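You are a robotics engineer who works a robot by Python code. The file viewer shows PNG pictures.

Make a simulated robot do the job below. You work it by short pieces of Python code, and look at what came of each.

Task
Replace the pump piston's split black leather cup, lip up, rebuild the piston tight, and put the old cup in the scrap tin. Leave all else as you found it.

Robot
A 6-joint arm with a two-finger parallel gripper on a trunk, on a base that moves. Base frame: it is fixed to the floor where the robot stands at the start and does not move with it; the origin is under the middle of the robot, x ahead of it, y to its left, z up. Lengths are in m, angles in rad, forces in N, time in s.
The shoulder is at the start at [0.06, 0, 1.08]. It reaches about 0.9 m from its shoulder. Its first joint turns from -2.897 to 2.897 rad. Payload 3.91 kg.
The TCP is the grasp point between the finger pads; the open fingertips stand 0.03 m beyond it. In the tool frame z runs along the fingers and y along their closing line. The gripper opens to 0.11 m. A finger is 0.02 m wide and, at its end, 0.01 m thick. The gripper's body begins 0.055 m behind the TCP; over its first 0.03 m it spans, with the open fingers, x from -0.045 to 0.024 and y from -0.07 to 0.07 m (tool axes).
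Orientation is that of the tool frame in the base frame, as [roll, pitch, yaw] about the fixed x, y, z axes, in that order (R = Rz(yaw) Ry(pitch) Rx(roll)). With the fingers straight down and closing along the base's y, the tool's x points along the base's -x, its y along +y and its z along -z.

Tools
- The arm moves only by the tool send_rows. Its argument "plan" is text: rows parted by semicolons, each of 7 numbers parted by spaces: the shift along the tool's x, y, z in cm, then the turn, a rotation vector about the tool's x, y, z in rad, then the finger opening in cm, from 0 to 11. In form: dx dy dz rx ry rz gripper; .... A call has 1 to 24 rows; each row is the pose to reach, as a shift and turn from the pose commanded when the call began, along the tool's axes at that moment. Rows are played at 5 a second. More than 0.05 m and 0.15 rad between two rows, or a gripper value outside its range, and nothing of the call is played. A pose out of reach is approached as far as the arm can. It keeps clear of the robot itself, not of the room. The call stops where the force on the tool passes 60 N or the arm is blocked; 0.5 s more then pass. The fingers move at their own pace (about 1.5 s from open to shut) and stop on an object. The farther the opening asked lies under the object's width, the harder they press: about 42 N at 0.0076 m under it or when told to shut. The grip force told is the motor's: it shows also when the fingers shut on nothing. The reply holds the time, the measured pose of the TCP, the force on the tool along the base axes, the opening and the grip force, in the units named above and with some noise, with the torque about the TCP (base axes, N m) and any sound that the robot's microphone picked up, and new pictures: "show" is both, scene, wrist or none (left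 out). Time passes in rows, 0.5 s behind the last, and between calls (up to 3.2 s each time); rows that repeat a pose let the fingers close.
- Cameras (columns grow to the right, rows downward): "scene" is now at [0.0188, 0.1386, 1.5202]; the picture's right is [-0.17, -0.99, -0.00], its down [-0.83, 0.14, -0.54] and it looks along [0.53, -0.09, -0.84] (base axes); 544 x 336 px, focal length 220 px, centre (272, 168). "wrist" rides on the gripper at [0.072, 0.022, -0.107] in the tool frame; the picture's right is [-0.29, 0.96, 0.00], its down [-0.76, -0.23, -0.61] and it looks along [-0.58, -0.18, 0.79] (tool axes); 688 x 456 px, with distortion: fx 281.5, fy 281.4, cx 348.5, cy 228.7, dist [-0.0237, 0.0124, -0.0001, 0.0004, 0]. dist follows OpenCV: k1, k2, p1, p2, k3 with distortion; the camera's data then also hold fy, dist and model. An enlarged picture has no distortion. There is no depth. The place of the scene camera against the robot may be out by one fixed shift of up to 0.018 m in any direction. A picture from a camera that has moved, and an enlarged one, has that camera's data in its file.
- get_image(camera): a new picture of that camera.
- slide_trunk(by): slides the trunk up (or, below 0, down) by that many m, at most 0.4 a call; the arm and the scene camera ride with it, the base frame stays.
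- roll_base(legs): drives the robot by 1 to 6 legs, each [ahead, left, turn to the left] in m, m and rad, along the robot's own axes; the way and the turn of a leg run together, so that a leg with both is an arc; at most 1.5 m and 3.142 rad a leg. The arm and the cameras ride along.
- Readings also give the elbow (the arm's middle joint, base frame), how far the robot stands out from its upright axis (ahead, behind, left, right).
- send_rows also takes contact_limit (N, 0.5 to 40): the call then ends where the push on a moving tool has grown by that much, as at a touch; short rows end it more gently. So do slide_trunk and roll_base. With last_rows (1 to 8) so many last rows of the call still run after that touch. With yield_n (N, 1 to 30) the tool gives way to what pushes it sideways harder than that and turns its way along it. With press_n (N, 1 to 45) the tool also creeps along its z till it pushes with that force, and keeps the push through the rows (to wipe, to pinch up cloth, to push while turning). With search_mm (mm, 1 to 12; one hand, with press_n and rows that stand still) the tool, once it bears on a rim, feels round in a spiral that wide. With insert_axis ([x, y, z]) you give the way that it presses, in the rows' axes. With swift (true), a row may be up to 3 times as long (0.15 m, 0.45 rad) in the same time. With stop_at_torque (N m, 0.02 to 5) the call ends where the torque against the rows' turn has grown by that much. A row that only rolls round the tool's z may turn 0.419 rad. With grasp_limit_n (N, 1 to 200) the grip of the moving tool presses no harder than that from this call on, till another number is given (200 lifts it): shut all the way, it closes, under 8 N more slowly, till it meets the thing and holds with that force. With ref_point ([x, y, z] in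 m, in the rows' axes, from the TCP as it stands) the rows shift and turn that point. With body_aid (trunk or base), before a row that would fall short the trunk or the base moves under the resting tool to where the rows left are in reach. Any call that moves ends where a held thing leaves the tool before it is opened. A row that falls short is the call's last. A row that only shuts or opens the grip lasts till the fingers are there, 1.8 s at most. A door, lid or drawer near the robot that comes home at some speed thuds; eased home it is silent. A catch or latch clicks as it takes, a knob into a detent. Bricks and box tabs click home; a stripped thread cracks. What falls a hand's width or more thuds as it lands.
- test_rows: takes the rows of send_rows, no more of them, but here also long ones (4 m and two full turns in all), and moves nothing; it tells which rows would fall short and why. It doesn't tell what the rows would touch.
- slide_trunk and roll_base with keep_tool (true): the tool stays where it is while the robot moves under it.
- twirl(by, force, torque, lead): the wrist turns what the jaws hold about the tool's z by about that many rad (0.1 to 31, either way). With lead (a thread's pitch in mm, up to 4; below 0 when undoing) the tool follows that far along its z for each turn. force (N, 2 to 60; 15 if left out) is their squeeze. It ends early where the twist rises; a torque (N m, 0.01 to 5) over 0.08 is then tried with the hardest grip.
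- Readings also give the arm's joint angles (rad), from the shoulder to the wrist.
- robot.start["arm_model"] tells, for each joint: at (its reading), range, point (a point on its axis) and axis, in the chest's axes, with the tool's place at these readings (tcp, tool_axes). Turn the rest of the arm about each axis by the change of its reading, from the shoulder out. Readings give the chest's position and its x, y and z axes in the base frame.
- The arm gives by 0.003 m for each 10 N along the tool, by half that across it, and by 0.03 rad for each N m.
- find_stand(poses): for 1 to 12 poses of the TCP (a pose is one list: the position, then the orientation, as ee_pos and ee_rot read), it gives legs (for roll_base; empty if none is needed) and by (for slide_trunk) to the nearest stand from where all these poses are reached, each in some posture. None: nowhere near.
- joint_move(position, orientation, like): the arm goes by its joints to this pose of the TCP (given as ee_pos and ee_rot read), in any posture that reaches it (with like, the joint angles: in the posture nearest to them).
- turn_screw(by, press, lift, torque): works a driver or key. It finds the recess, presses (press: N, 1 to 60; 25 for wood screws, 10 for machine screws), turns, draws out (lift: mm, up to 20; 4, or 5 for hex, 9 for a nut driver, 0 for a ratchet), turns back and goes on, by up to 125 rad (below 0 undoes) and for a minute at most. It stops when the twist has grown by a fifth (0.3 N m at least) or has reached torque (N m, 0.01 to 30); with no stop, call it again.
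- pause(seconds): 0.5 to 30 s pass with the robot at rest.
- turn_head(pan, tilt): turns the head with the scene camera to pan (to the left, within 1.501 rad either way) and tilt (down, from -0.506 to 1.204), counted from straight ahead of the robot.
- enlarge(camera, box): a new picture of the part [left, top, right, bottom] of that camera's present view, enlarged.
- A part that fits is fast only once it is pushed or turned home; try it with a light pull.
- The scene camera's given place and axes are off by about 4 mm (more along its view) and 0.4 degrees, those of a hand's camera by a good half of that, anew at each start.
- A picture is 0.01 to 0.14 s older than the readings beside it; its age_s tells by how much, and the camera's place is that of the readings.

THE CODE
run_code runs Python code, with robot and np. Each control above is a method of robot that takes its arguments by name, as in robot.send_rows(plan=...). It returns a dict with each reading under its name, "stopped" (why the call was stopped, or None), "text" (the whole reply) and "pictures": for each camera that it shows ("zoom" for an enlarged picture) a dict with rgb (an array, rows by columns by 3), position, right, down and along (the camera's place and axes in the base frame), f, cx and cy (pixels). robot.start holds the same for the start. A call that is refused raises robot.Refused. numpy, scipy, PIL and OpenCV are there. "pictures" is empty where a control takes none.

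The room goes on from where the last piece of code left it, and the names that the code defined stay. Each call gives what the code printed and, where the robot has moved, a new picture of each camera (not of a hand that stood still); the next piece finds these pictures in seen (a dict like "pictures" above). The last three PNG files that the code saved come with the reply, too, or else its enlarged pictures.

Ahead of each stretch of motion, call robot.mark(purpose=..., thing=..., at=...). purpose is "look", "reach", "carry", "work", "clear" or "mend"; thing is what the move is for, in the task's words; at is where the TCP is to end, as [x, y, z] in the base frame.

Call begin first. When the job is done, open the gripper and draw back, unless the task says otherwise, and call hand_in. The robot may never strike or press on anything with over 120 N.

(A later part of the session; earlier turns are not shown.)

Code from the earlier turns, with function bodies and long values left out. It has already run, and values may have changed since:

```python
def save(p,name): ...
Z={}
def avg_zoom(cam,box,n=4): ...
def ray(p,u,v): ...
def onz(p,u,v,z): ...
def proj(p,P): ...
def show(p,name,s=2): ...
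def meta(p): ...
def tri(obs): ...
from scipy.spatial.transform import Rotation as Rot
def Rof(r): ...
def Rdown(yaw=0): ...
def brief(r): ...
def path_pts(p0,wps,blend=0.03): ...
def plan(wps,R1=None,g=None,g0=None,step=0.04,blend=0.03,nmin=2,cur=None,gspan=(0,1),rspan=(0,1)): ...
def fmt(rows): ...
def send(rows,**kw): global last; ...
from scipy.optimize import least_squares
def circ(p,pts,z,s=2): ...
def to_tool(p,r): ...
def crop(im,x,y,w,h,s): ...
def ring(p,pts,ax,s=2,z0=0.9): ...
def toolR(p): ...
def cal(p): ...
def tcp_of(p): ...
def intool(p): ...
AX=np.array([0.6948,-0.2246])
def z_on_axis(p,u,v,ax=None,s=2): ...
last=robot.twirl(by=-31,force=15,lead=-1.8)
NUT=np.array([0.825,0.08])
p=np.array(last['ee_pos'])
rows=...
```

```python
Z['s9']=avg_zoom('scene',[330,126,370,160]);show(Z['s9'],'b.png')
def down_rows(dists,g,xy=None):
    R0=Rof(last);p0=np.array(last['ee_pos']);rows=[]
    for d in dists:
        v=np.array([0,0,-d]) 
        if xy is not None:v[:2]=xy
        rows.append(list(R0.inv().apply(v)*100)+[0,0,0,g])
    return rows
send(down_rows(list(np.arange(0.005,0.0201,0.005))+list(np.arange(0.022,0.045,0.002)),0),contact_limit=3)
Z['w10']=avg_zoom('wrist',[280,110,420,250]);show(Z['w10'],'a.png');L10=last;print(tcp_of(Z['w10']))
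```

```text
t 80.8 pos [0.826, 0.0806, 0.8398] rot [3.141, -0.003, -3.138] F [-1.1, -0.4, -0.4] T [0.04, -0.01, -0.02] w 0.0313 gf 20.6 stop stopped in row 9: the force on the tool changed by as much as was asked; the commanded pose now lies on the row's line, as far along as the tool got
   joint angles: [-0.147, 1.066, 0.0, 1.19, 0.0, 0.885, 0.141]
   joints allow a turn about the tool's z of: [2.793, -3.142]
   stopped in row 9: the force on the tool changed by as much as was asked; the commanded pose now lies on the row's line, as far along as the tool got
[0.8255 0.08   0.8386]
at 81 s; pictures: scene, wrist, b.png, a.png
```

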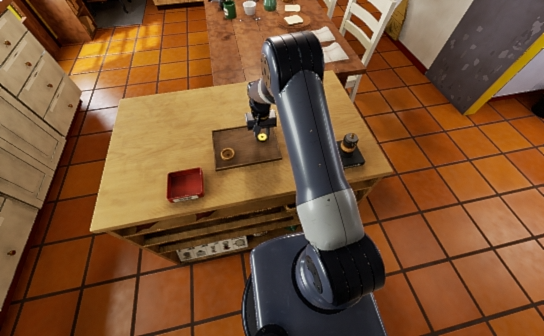

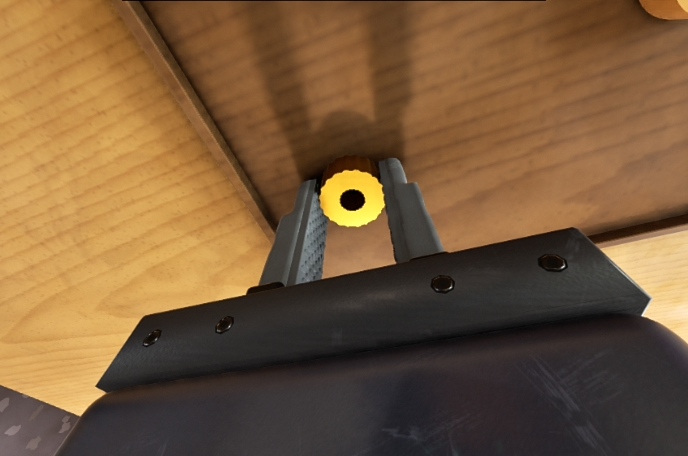

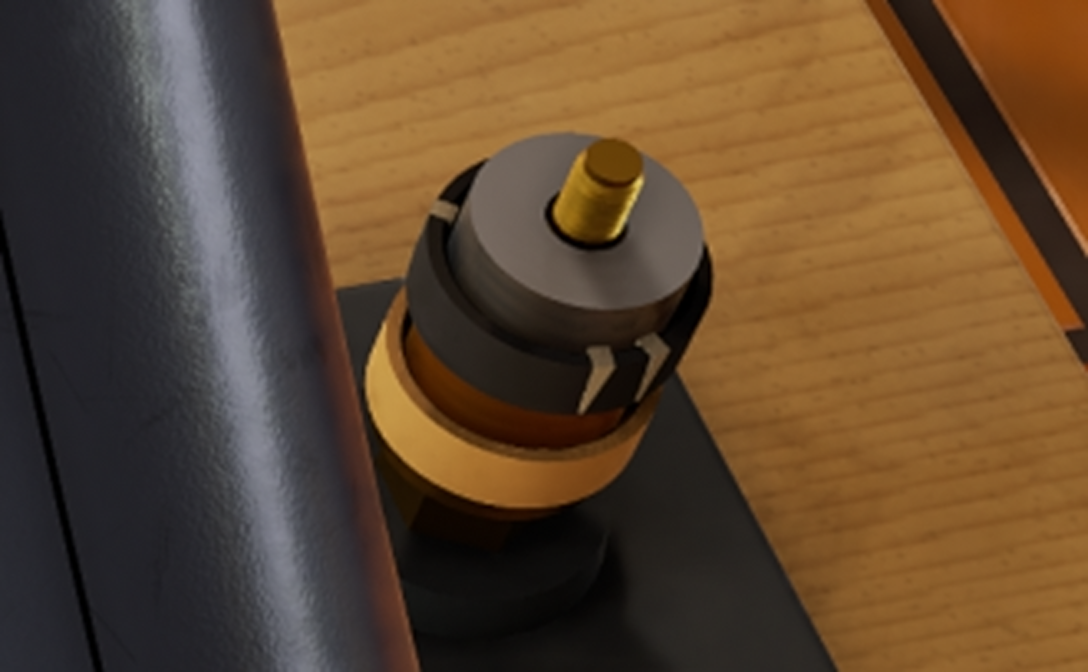

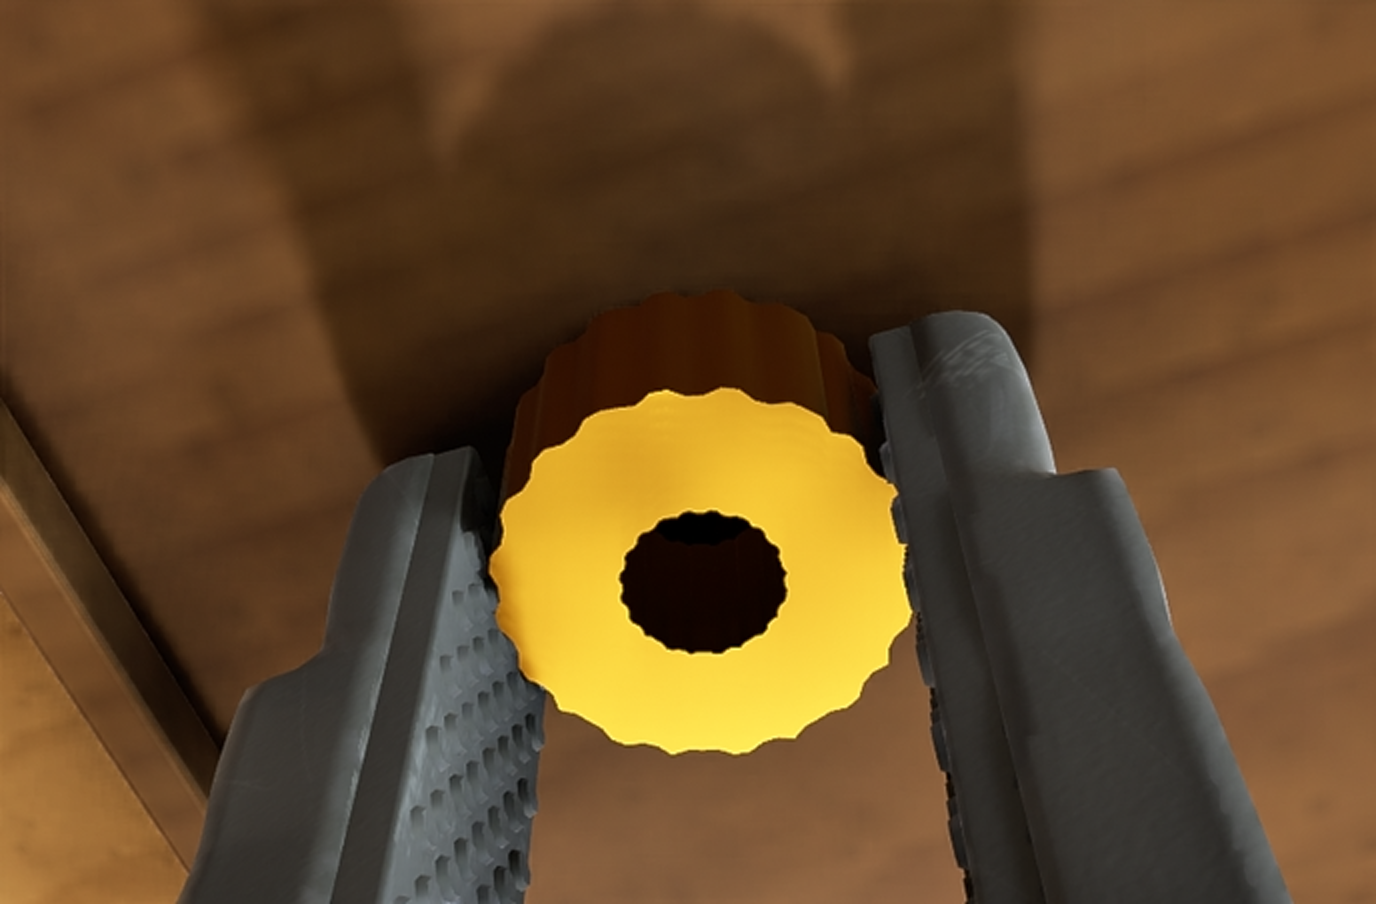

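```python
NUTP=(tcp_of(Z['w10'])+np.array(L10['ee_pos']))/2
robot.mark(purpose='clear',thing='pump piston nut',at=list(NUTP))
send([[0,0,0,0,0,0,5.0]])
def best():
    # mean of the two pose readings (reply and wrist camera)
    p=robot.get_image(camera='wrist')['pictures']['wrist']
    R=Rot.concatenate([toolR(p),Rof(last)]).mean()
    return dict(ee_pos=(tcp_of(p)+np.array(last['ee_pos']))/2,ee_rot=R.as_euler('xyz'))
Z['w11']=avg_zoom('wrist',[280,110,420,250],1)
robot.mark(purpose='reach',thing='follower on the pump piston',at=[*AX,0.932])
c=best();p=c['ee_pos']
rows=plan([[p[0],p[1],0.95],[AX[0]+0.015,AX[1]+0.04,0.995],[*AX,0.99],[*AX,0.952]],Rdown(),g=6.0,g0=5.0,step=0.04,blend=[0.07,0.03,0.02],cur=c,gspan=(0.1,0.5))
print(len(rows));send(rows)
Z['w12']=avg_zoom('wrist',[280,110,420,250]);show(Z['w12'],'a.png');L12=last;print(tcp_of(Z['w12']))
```

```text
t 81.3 pos [0.8258, 0.0802, 0.8399] rot [-3.14, -0.003, -3.138] F [-0.3, 0.0, -0.1] T [-0.01, 0.03, 0.03] w 0.05 gf 0.0 stop None
   mean force: [-0.14, 0.04, -0.22]
   joint angles: [-0.147, 1.066, 0.0, 1.19, 0.0, 0.887, 0.141]
   joints allow a turn about the tool's z of: [2.793, -3.142]
14
t 84.5 pos [0.6929, -0.2257, 0.9514] rot [3.138, 0.004, 3.139] F [0.6, 0.2, -0.2] T [-0.02, 0.01, -0.02] w 0.0581 gf 0.1 stop None
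   joint angles: [0.508, 0.696, 0.0, 1.503, 0.005, 0.941, -0.508]
   joints allow a turn about the tool's z of: [3.491, -2.443]
[ 0.6919 -0.225   0.9522]
at 85 s; pictures: scene, wrist, a.png
```

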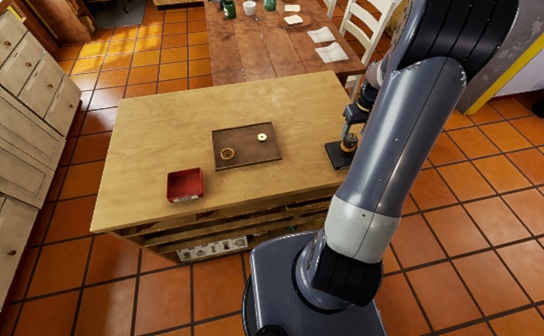

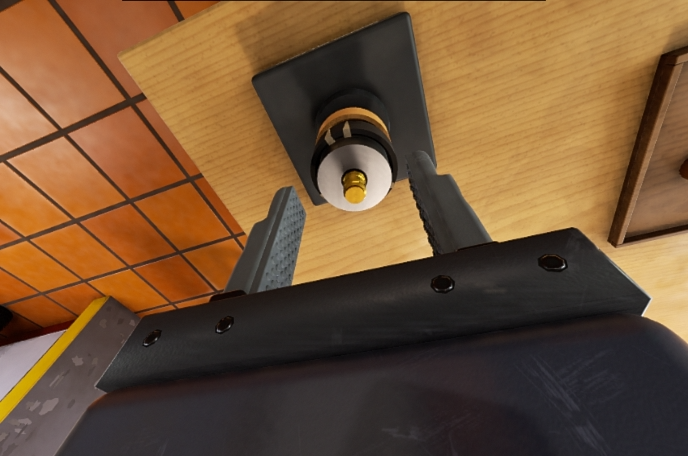

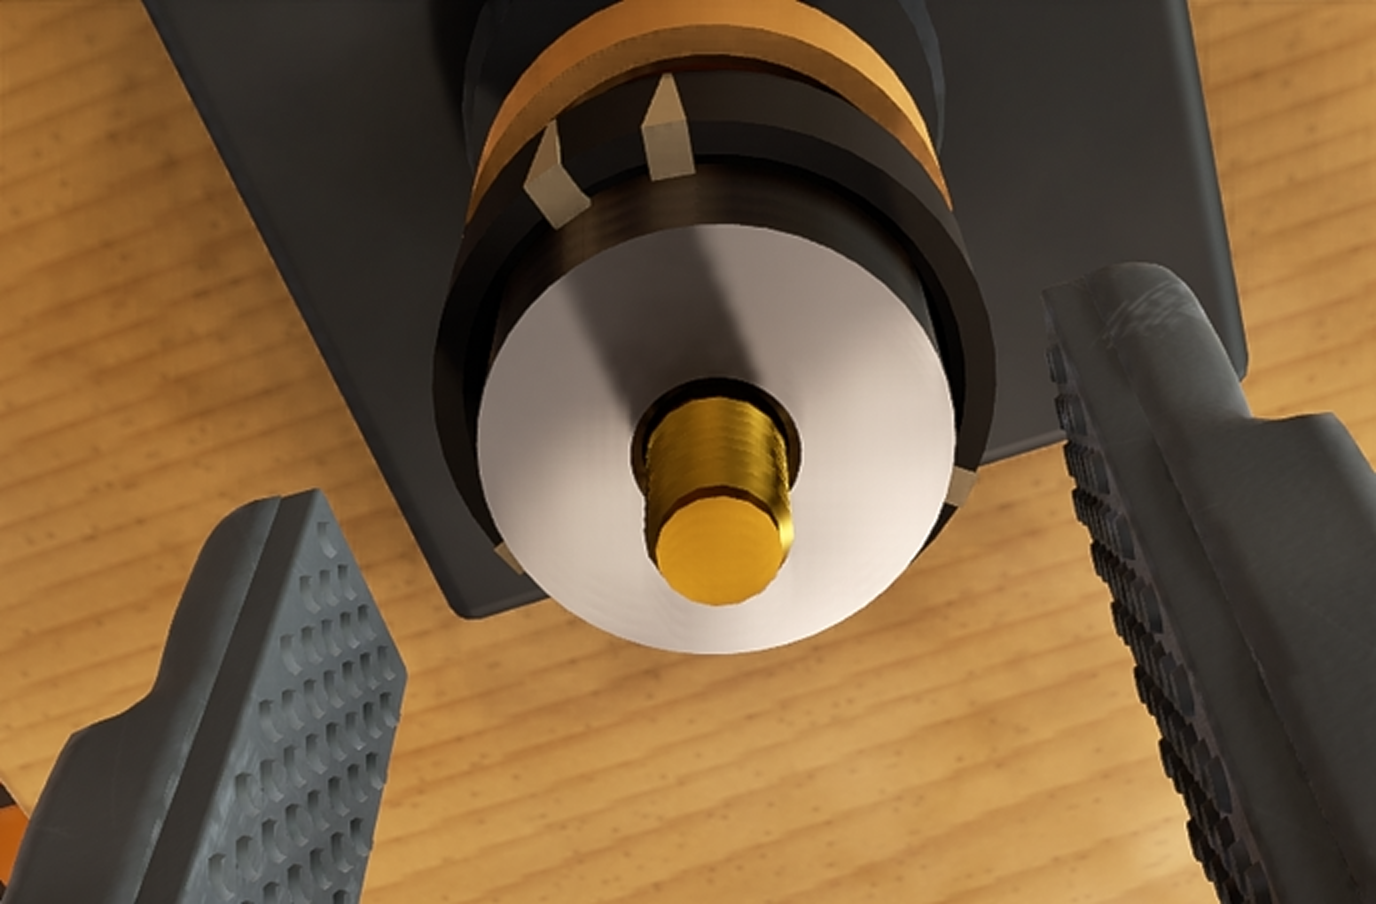

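```python
def circ_r(p,pts,r,z0,s=2):
    f=least_squares(lambda x:[np.linalg.norm(onz(p,u/s,v/s,x[2])[:2]-x[:2])-r for u,v in pts],[*onz(p,*(np.mean(pts,0)/s),z0)[:2],z0])
    return f.x,np.abs(f.fun).max()
ft=[(478,440),(500,345),(570,270),(715,223),(850,262),(925,342),(955,440),(925,545),(850,618),(718,654),(590,618),(505,540)]
c12=cal(Z['w12'])
print(circ_r(c12,ft,0.021,0.91),circ_r(intool(Z['w12']),ft,0.021,0.04))
print('hole',circ(c12,[(631,455),(716,378),(802,455),(655,402),(778,402)],0.9093))
print('stud top',circ(c12,[(657,550),(720,496),(783,550),(720,605)],0.926),z_on_axis(c12,720,550))
lip=[(433,390),(450,285),(524,186),(641,126),(686,120),(880,172),(970,280),(996,380),(977,472)]
print('lip',circ_r(c12,lip,0.026,0.9),ring(c12,lip,AX))
print(tri([(cal(Z['w4']),731/2,331/2),(c12,695/2,173/2)]),tri([(cal(Z['w5']),952/2,530/2),(c12,977/2,472/2),(cal(Z['w8']),628/2,89/2)]),tri([(cal(Z['w5']),952/2,530/2),(c12,977/2,472/2),(cal(Z['w8']),673/2,84/2)]))
```

```text
(array([ 0.6944, -0.224 ,  0.9113]), np.float64(0.00044522618802262173)) (array([-0.0024,  0.0008,  0.0411]), np.float64(0.00043054738096082873))
hole (array([ 0.6955, -0.2243,  0.0077]), np.float64(5.4684201836822585e-05))
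stud top (array([ 0.6953, -0.2243,  0.0052]), np.float64(1.0510034965331011e-07)) [ 0.6949 -0.2242  0.9264]
lip (array([ 0.6941, -0.2241,  0.9015]), np.float64(0.0003567872178144374)) (array([0.9002, 0.0263]), np.float64(0.0006290531953036492))
(array([ 0.6728, -0.2193,  0.9021]), [0.08, 0.08]) (array([ 0.7145, -0.2134,  0.8757]), [12.48, 13.88, 26.32]) (array([ 0.7109, -0.2145,  0.8821]), [13.76, 14.74, 28.48])
at 85 s; pictures: none, as the robot has not moved
```

```python
AX=np.array([0.6949,-0.2244])
c=best()
rows=plan([[*AX,0.9326]],Rdown(),g=5.2,g0=6.0,step=0.008,cur=c)
rows.append(rows[-1]);rows.append(rows[-1][:6]+[0.0]);rows.append(rows[-1])
send(rows,grasp_limit_n=20)
Z['w13']=avg_zoom('wrist',[280,110,420,250]);show(Z['w13'],'a.png');L13=last;print(tcp_of(Z['w13']))
Z['s13']=avg_zoom('scene',[326,120,374,160]);show(Z['s13'],'b.png')
```

```text
t 86.5 pos [0.6933, -0.2241, 0.9329] rot [3.141, 0.0, 3.139] F [0.7, 0.4, 0.8] T [-0.03, -0.02, -0.01] w 0.0482 gf 20.6 stop None
   mean force: [0.06, -0.09, 0.02]
   joint angles: [0.503, 0.733, 0.0, 1.508, 0.003, 0.901, -0.499]
   joints allow a turn about the tool's z of: [3.491, -2.443]
[ 0.6954 -0.2233  0.9318]
at 87 s; pictures: scene, wrist, a.png, b.png
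```

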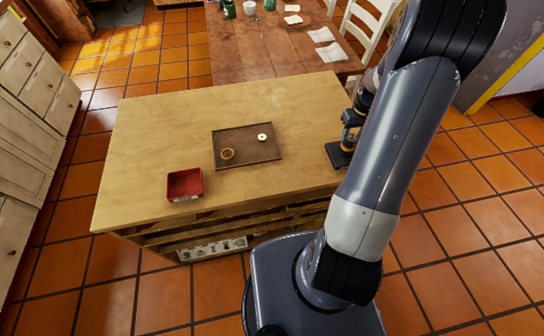

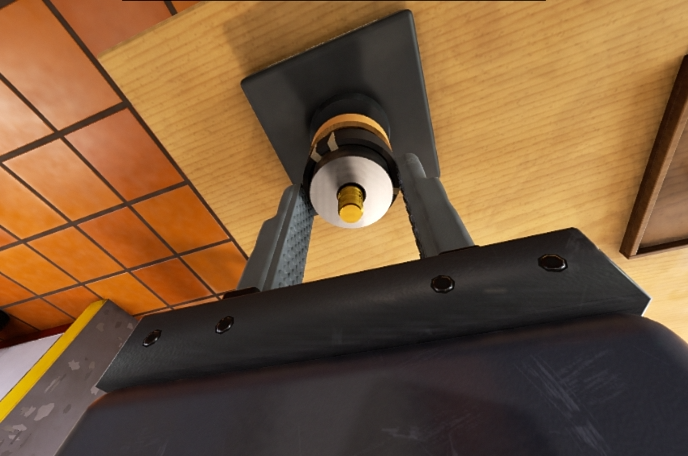

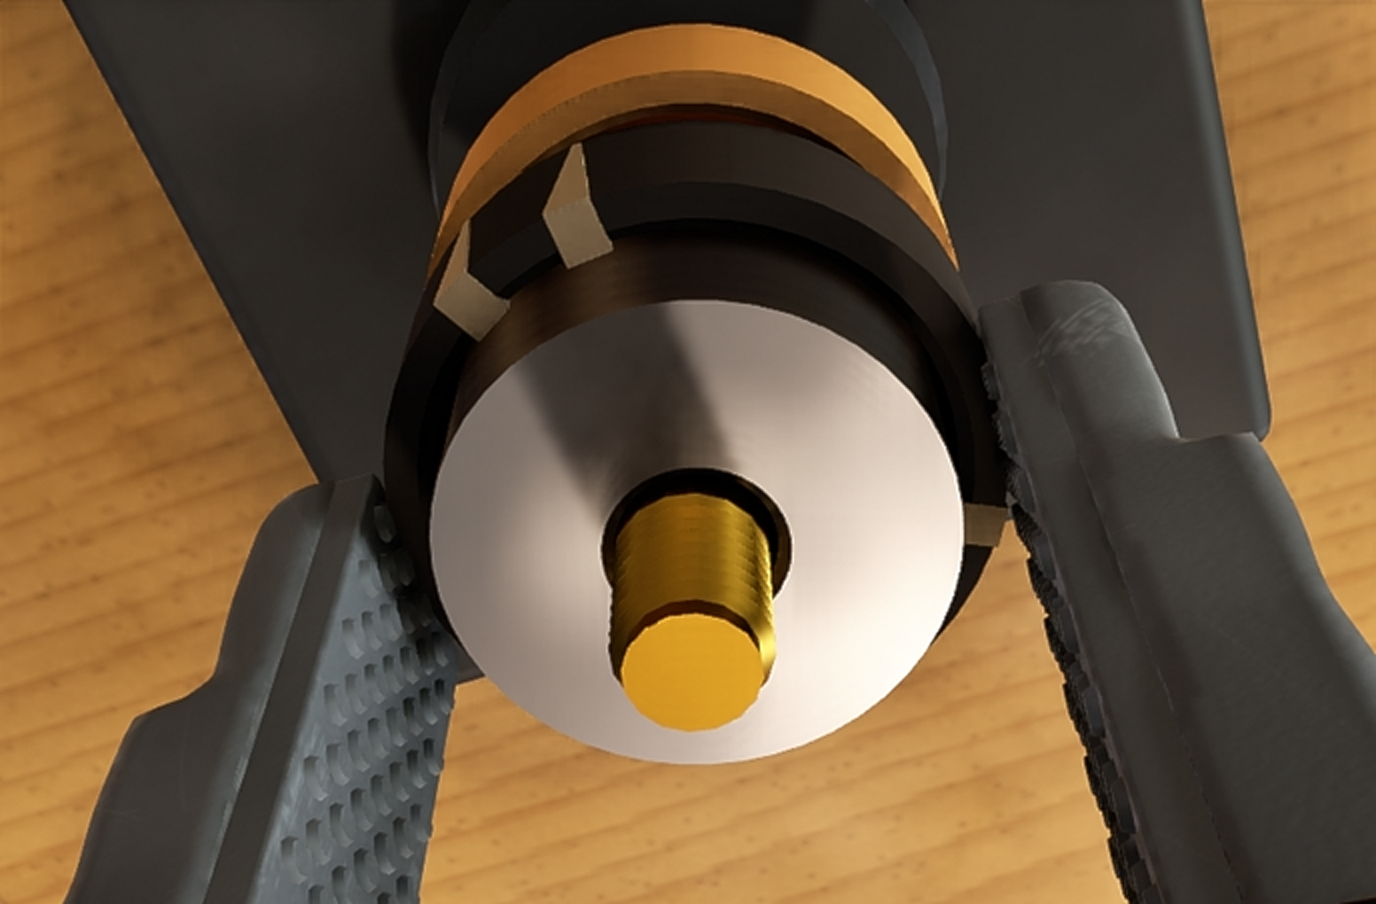

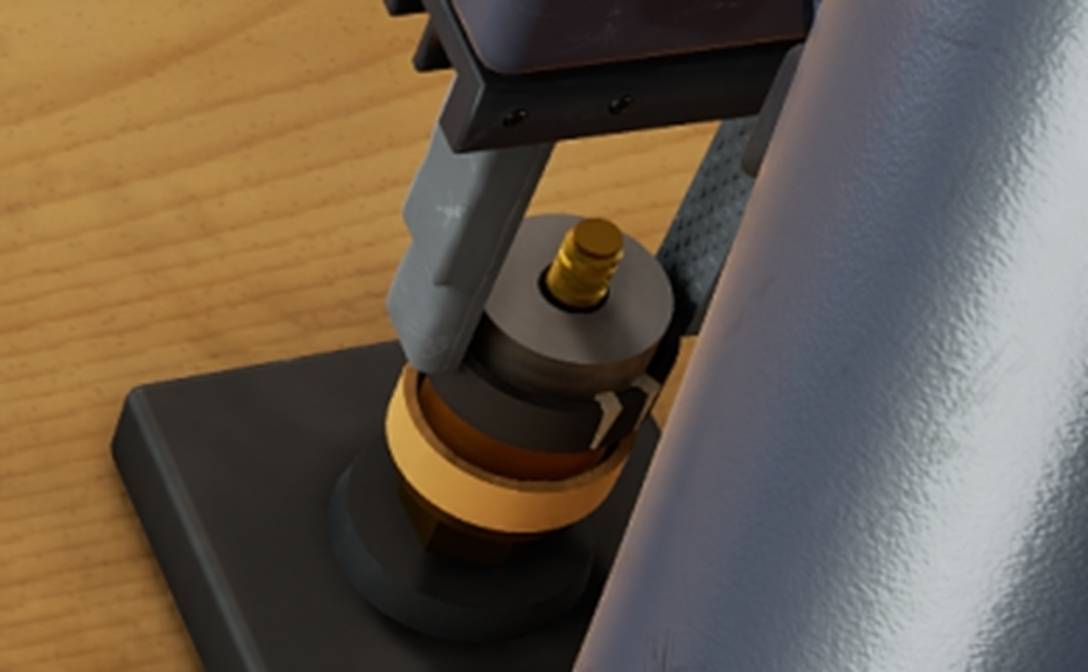

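```python
robot.mark(purpose='mend',thing='follower on the pump piston',at=[*AX,0.9348])
send([[0,0,0,0,0,0,5.4],[0,-0.03,-0.22,0,0,0,5.4],[0,-0.03,-0.22,0,0,0,5.4],[0,-0.03,-0.22,0,0,0,0],[0,-0.03,-0.22,0,0,0,0]],grasp_limit_n=20)
Z['w14']=avg_zoom('wrist',[280,110,420,250]);show(Z['w14'],'a.png');L14=last;print(tcp_of(Z['w14']))
Z['s14']=avg_zoom('scene',[326,120,374,160]);show(Z['s14'],'b.png')
```

```text
t 89.2 pos [0.6951, -0.2238, 0.9341] rot [-3.14, -0.002, 3.137] F [1.0, 0.2, 1.9] T [0.02, -0.01, -0.03] w 0.0398 gf 20.9 stop None
   mean force: [0.52, 0.01, 0.72]
   joint angles: [0.501, 0.731, 0.0, 1.503, 0.0, 0.908, -0.497]
   joints allow a turn about the tool's z of: [3.491, -2.443]
[ 0.695  -0.2244  0.9349]
at 89 s; pictures: scene, wrist, a.png, b.png
```

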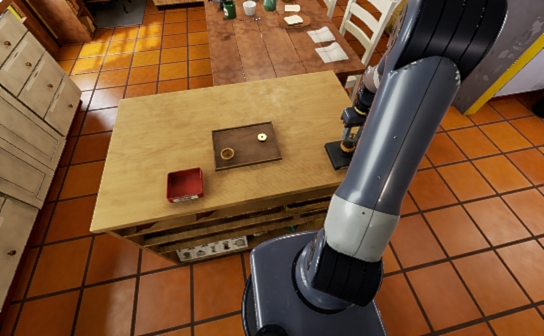

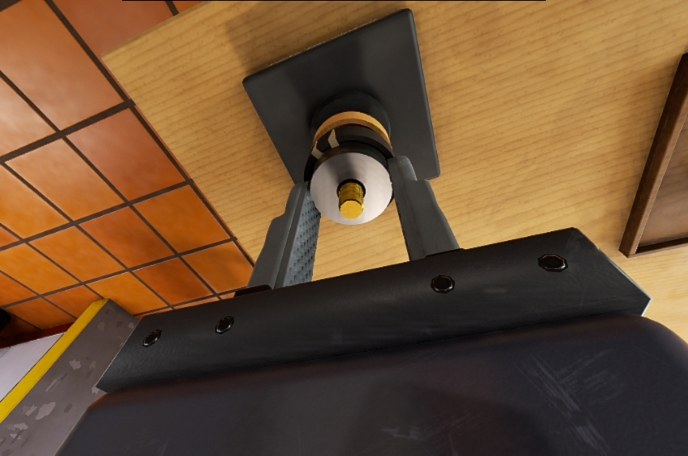

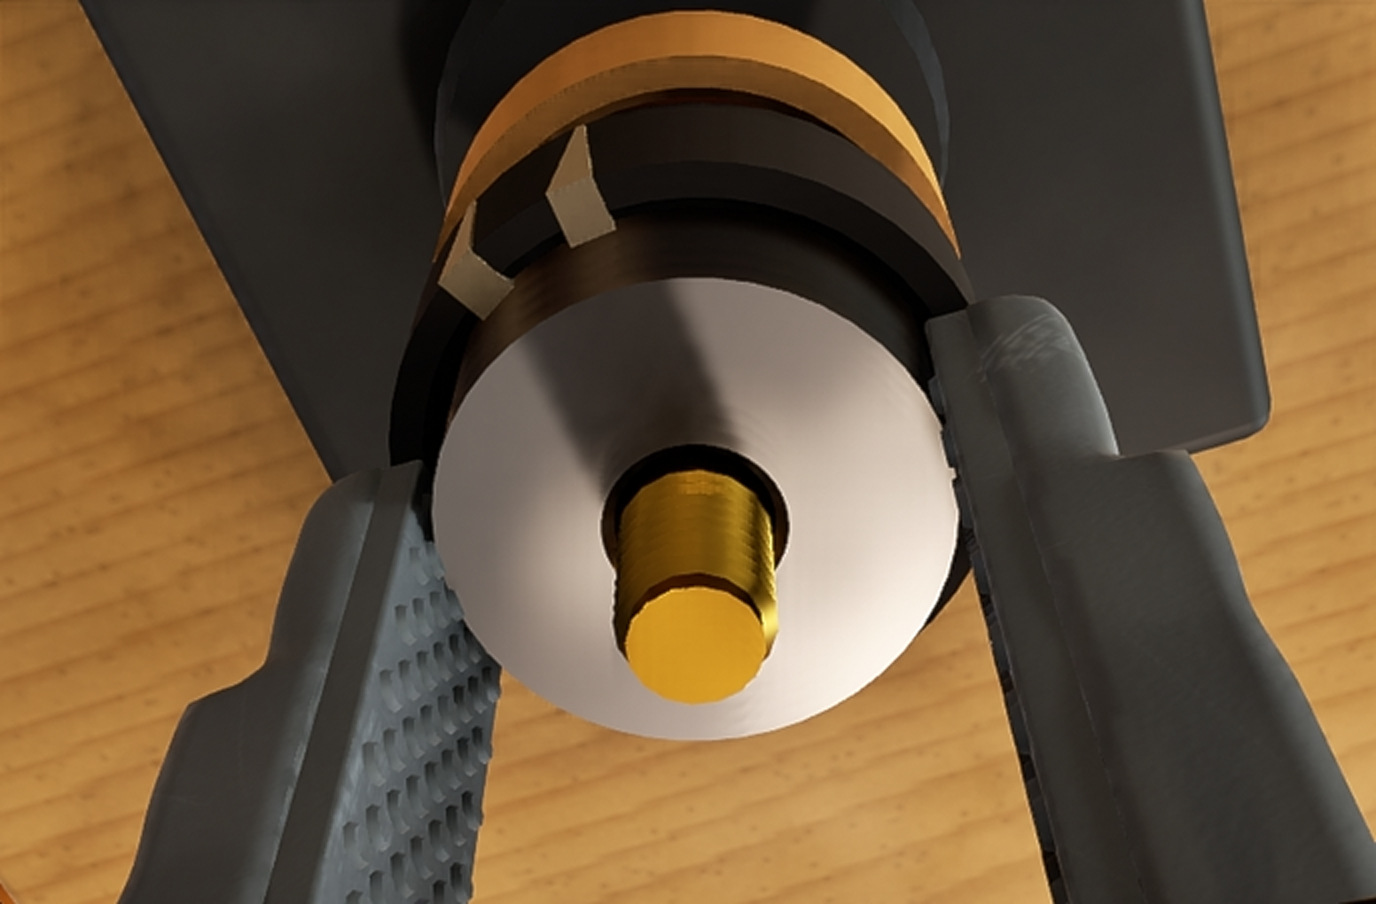

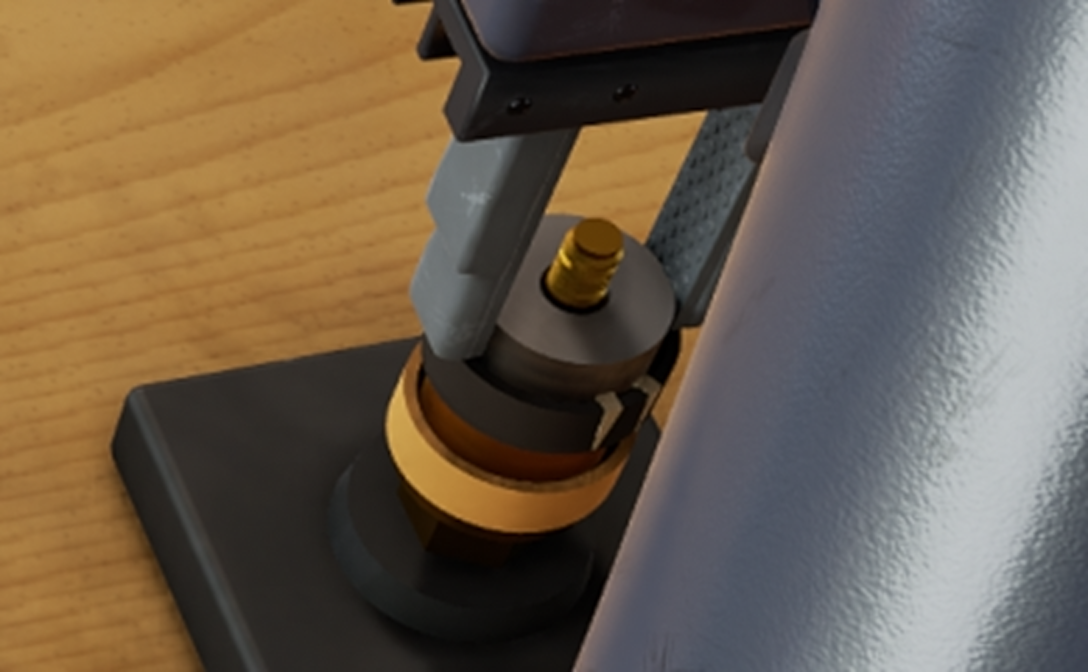

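```python
FOL=np.array([0.765,0.09])
FOLG=(tcp_of(Z['w14'])+np.array(L14['ee_pos']))/2
robot.mark(purpose='carry',thing='follower of the pump piston',at=[*FOL,0.849])
c=best();p=c['ee_pos']
send(plan([[p[0],p[1],0.99]],None,g=0,step=0.012,cur=c))
Z['w15']=avg_zoom('wrist',[280,90,420,240]);show(Z['w15'],'a.png');L15=last;print(tcp_of(Z['w15']))
Z['s15']=avg_zoom('scene',[326,115,374,160]);show(Z['s15'],'b.png')
```

```text
t 91.1 pos [0.6937, -0.2233, 0.989] rot [-3.141, -0.004, 3.135] F [-0.6, -0.1, -0.9] T [0.0, -0.03, 0.0] w 0.0398 gf 20.4 stop None
   joint angles: [0.501, 0.634, 0.0, 1.466, 0.0, 1.044, -0.496]
   joints allow a turn about the tool's z of: [3.491, -2.443]
[ 0.6936 -0.223   0.9905]
at 91 s; pictures: scene, wrist, a.png, b.png
```

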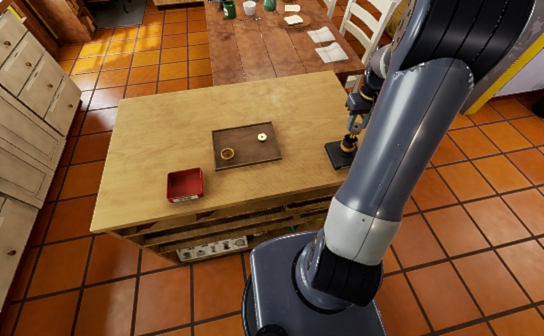

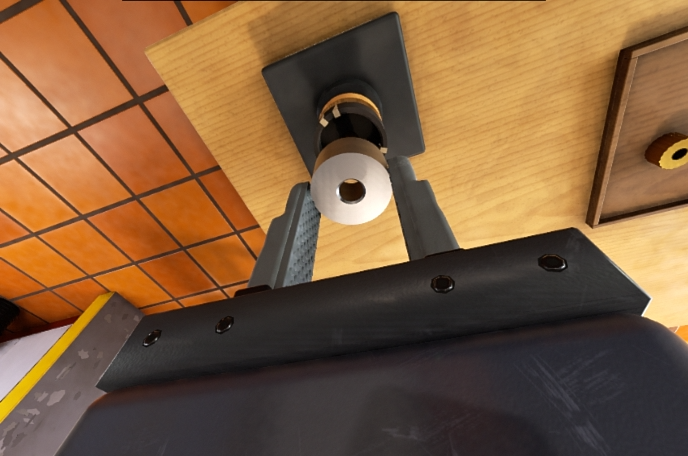

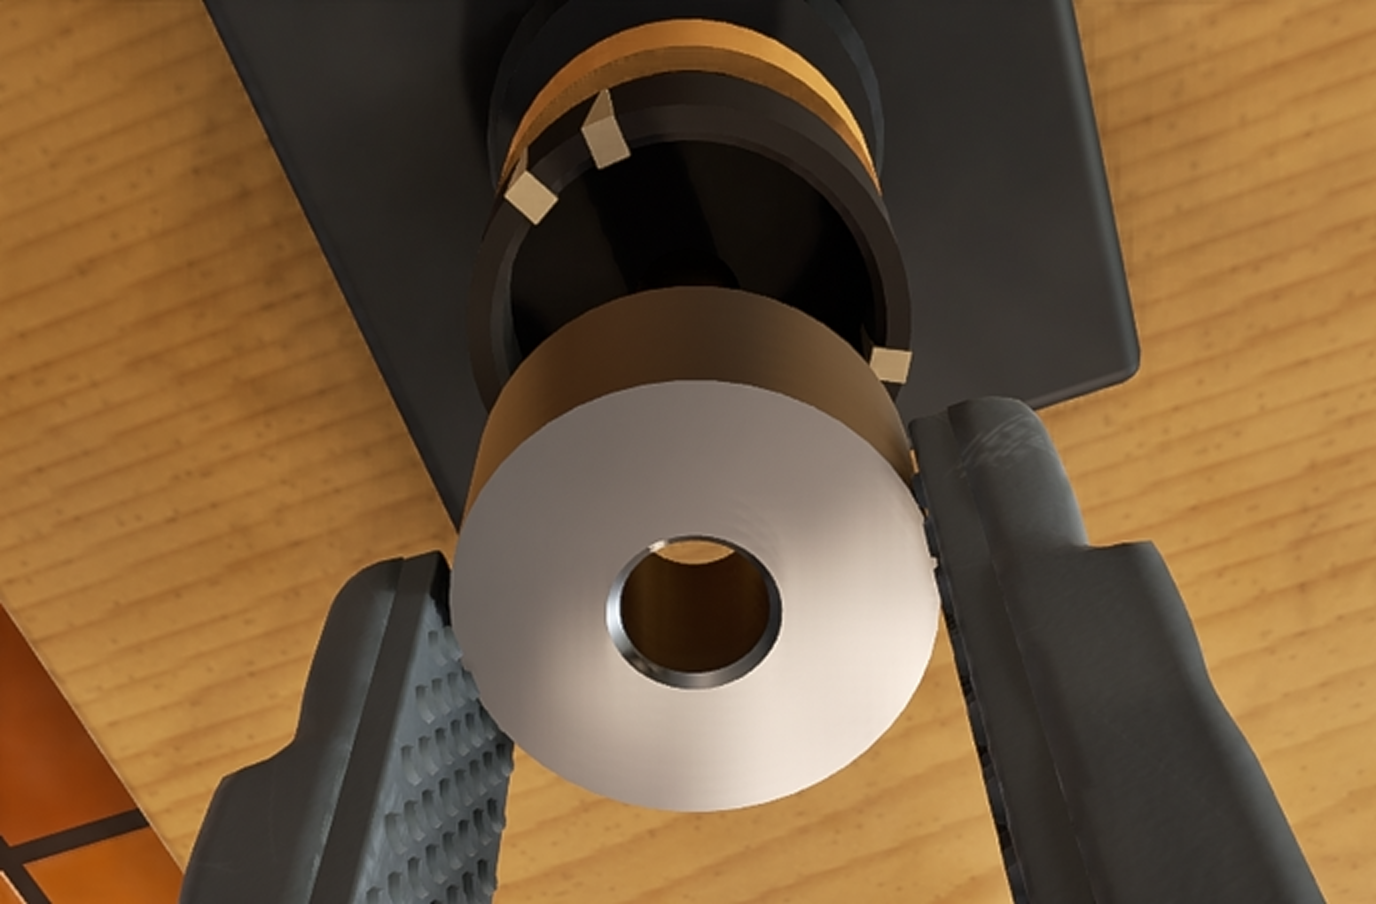

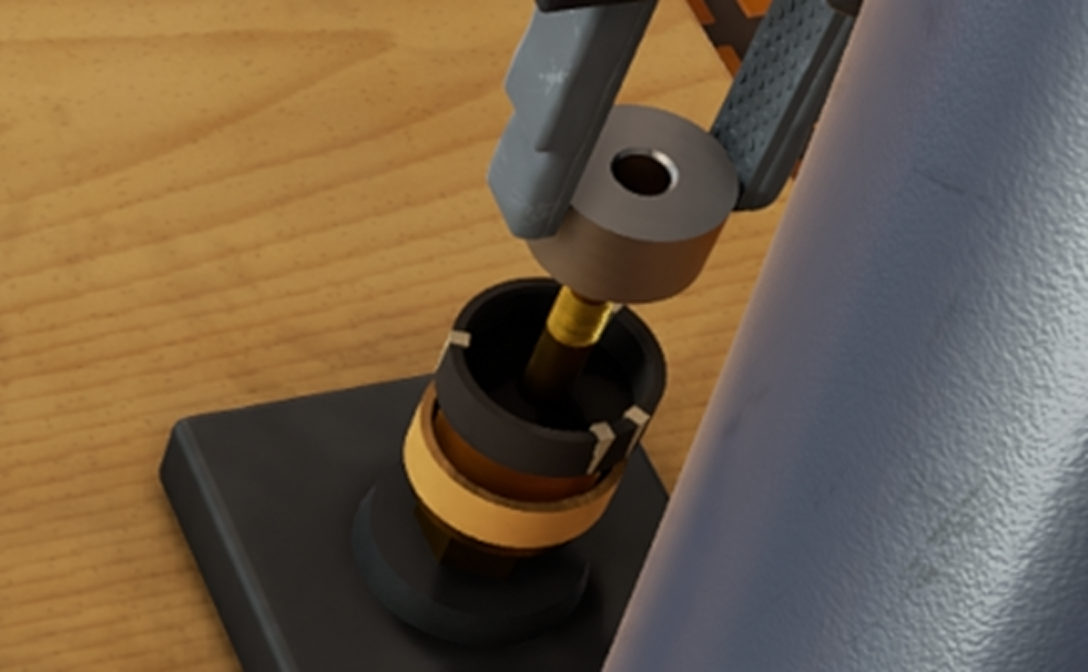

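```python
c=best();p=c['ee_pos']
rows=plan([[p[0]+0.015,p[1]+0.07,0.99],[FOL[0],FOL[1],0.94],[FOL[0],FOL[1],0.862]],Rdown(),g=0,step=0.035,blend=[0.03,0.06],cur=c)
print(len(rows));send(rows)
send(down_rows(list(np.arange(0.003,0.0091,0.003))+list(np.arange(0.011,0.024,0.0015)),0),contact_limit=3)
Z['w16']=avg_zoom('wrist',[280,110,420,250]);show(Z['w16'],'a.png');L16=last;print(tcp_of(Z['w16']))
Z['s16']=avg_zoom('scene',[330,126,370,160]);p=dict(Z['s16']);p['rgb']=(255*(p['rgb']/255.)**0.6).astype(np.uint8);show(p,'b.png')
```

```text
14
t 94.4 pos [0.766, 0.0911, 0.8618] rot [-3.141, 0.003, -3.141] F [-0.4, 0.8, -2.3] T [-0.03, 0.01, -0.01] w 0.0398 gf 20.9 stop None
   joint angles: [-0.187, 0.913, 0.0, 1.438, -0.002, 0.787, 0.185]
   joints allow a turn about the tool's z of: [2.793, -3.142]
t 96.3 pos [0.7656, 0.0909, 0.8494] rot [3.141, 0.003, -3.141] F [0.6, -0.3, 0.1] T [0.03, -0.01, 0.0] w 0.0398 gf 20.6 stop stopped in row 7: the force on the tool changed by as much as was asked; the commanded pose now lies on the row's line, as far along as the tool got
   joint angles: [-0.185, 0.941, 0.0, 1.438, 0.0, 0.761, 0.183]
   joints allow a turn about the tool's z of: [2.793, -3.142]
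   stopped in row 7: the force on the tool changed by as much as was asked; the commanded pose now lies on the row's line, as far along as the tool got
[0.7647 0.0905 0.8497]
at 96 s; pictures: scene, wrist, a.png, b.png
```

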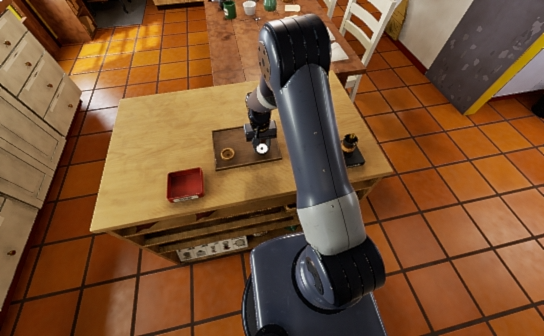

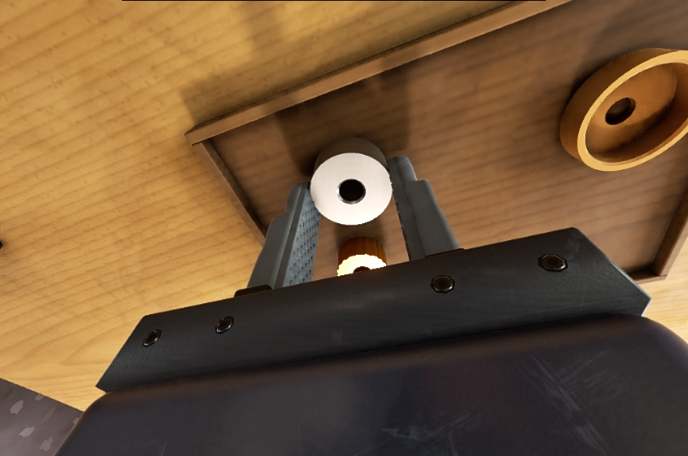

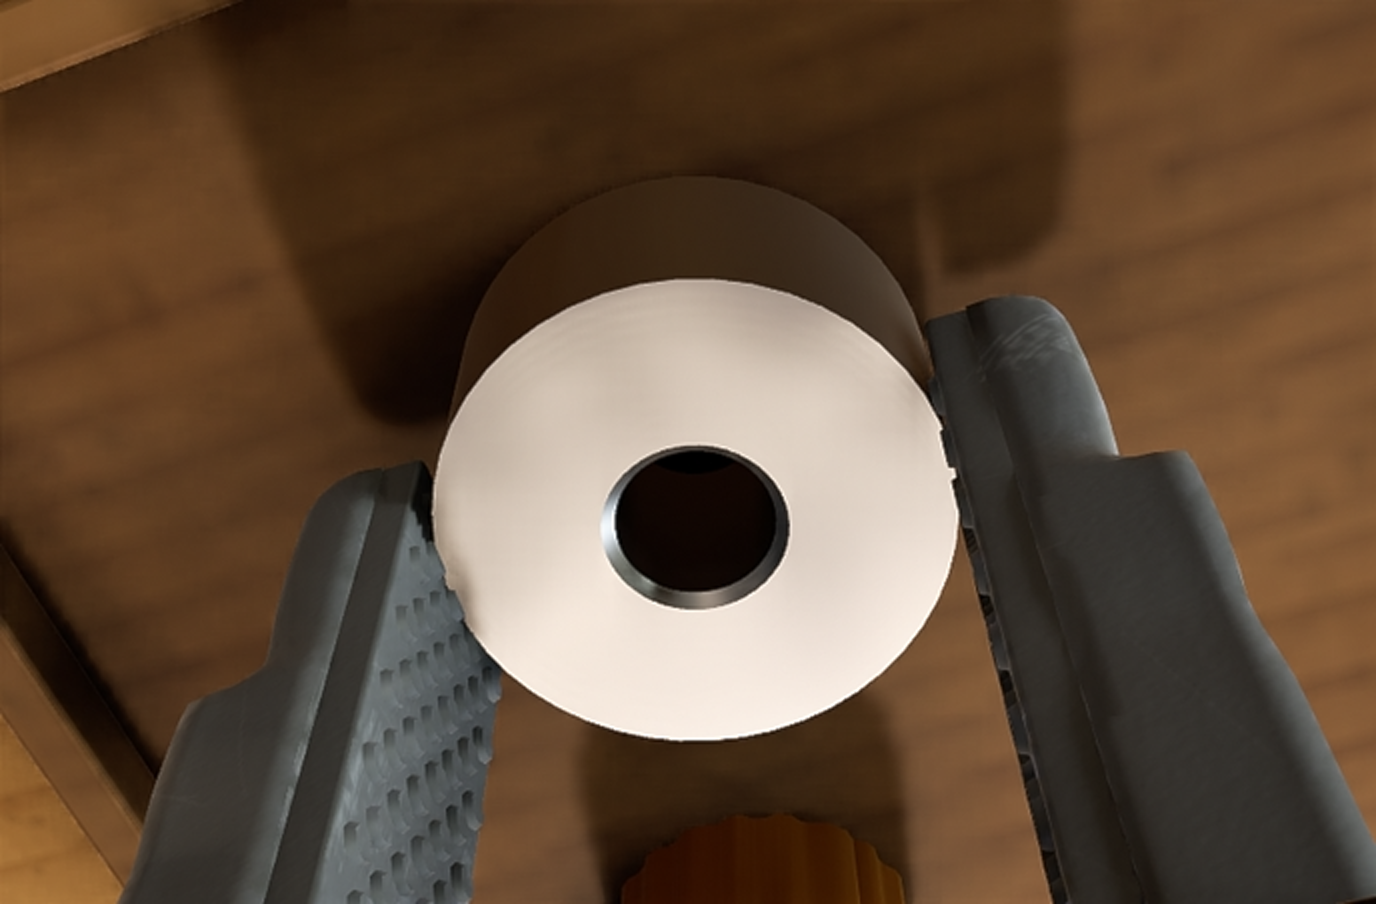

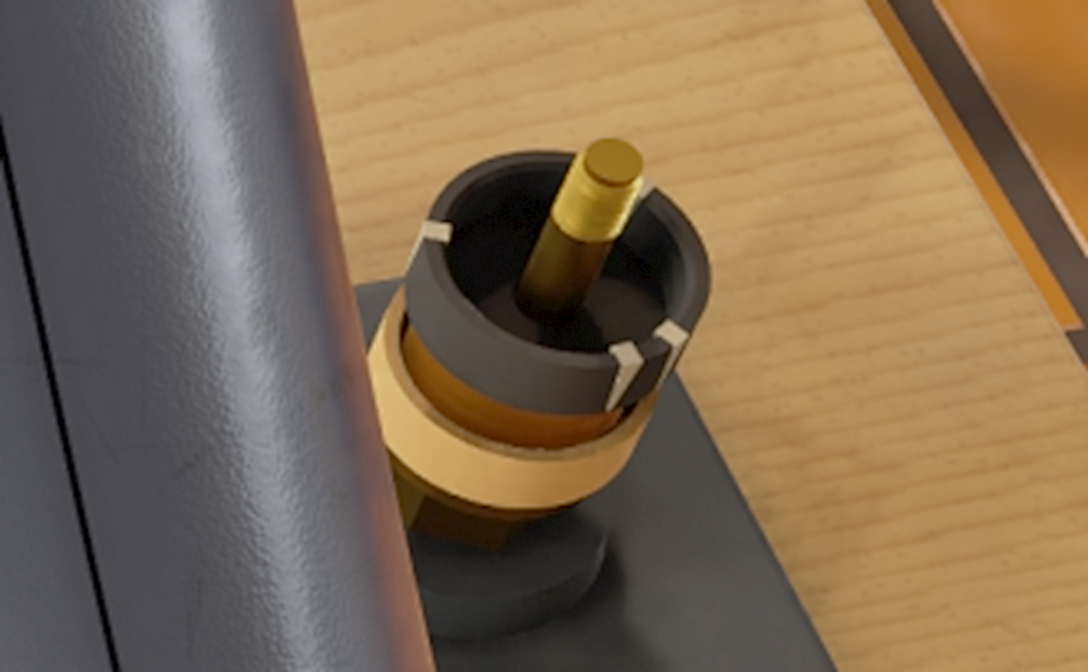

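```python
Z['c16']=avg_zoom('wrist',[550,40,688,180]);show(Z['c16'],'c.png')
FOLP=(tcp_of(Z['w16'])+np.array(L16['ee_pos']))/2
robot.mark(purpose='clear',thing='follower of the pump piston',at=list(FOLP))
send([[0,0,0,0,0,0,5.6]])
robot.mark(purpose='reach',thing='split black leather cup',at=[*AX,0.918])
c=best();p=c['ee_pos']
rows=plan([[p[0],p[1],0.95],[AX[0]+0.01,AX[1]+0.04,0.995],[*AX,0.99],[*AX,0.95]],Rdown(),g=7.2,g0=5.6,step=0.04,blend=[0.07,0.03,0.02],cur=c,gspan=(0.1,0.5))
print(len(rows));send(rows)
c=best()
rows=plan([[*AX,0.918]],Rdown(),g=6.4,g0=7.2,step=0.012,cur=c)
rows.append(rows[-1]);rows.append(rows[-1][:6]+[0.0]);rows.append(rows[-1])
send(rows,grasp_limit_n=15)
Z['w17']=avg_zoom('wrist',[280,110,420,250]);show(Z['w17'],'a.png');L17=last;print(tcp_of(Z['w17']))
Z['s17']=avg_zoom('scene',[326,120,374,160]);show(Z['s17'],'b.png')
```

```text
t 97.0 pos [0.7653, 0.0906, 0.8496] rot [3.141, 0.001, -3.141] F [0.0, 0.4, -0.4] T [0.04, 0.0, 0.0] w 0.0559 gf 0.0 stop None
   mean force: [0.05, 0.06, -0.18]
   joint angles: [-0.185, 0.941, 0.0, 1.438, 0.0, 0.761, 0.183]
   joints allow a turn about the tool's z of: [2.793, -3.142]
14
t 100.1 pos [0.6966, -0.2249, 0.9495] rot [3.139, 0.003, -3.139] F [-0.3, -0.3, -0.3] T [-0.04, -0.03, 0.0] w 0.0722 gf 0.0 stop None
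   joint angles: [0.504, 0.703, 0.0, 1.496, 0.005, 0.937, -0.511]
   joints allow a turn about the tool's z of: [3.491, -2.443]
t 103.0 pos [0.6946, -0.2247, 0.9169] rot [-3.134, -0.007, -3.141] F [-0.1, -0.3, 1.5] T [-0.01, -0.01, 0.02] w 0.0487 gf 12.5 stop None
   mean force: [0.11, 0.09, 0.21]
   joint angles: [0.499, 0.763, 0.0, 1.511, -0.009, 0.867, -0.496]
   joints allow a turn about the tool's z of: [3.491, -2.443]
[ 0.6939 -0.2237  0.9184]
at 103 s; pictures: scene, wrist, c.png, a.png, b.png
```

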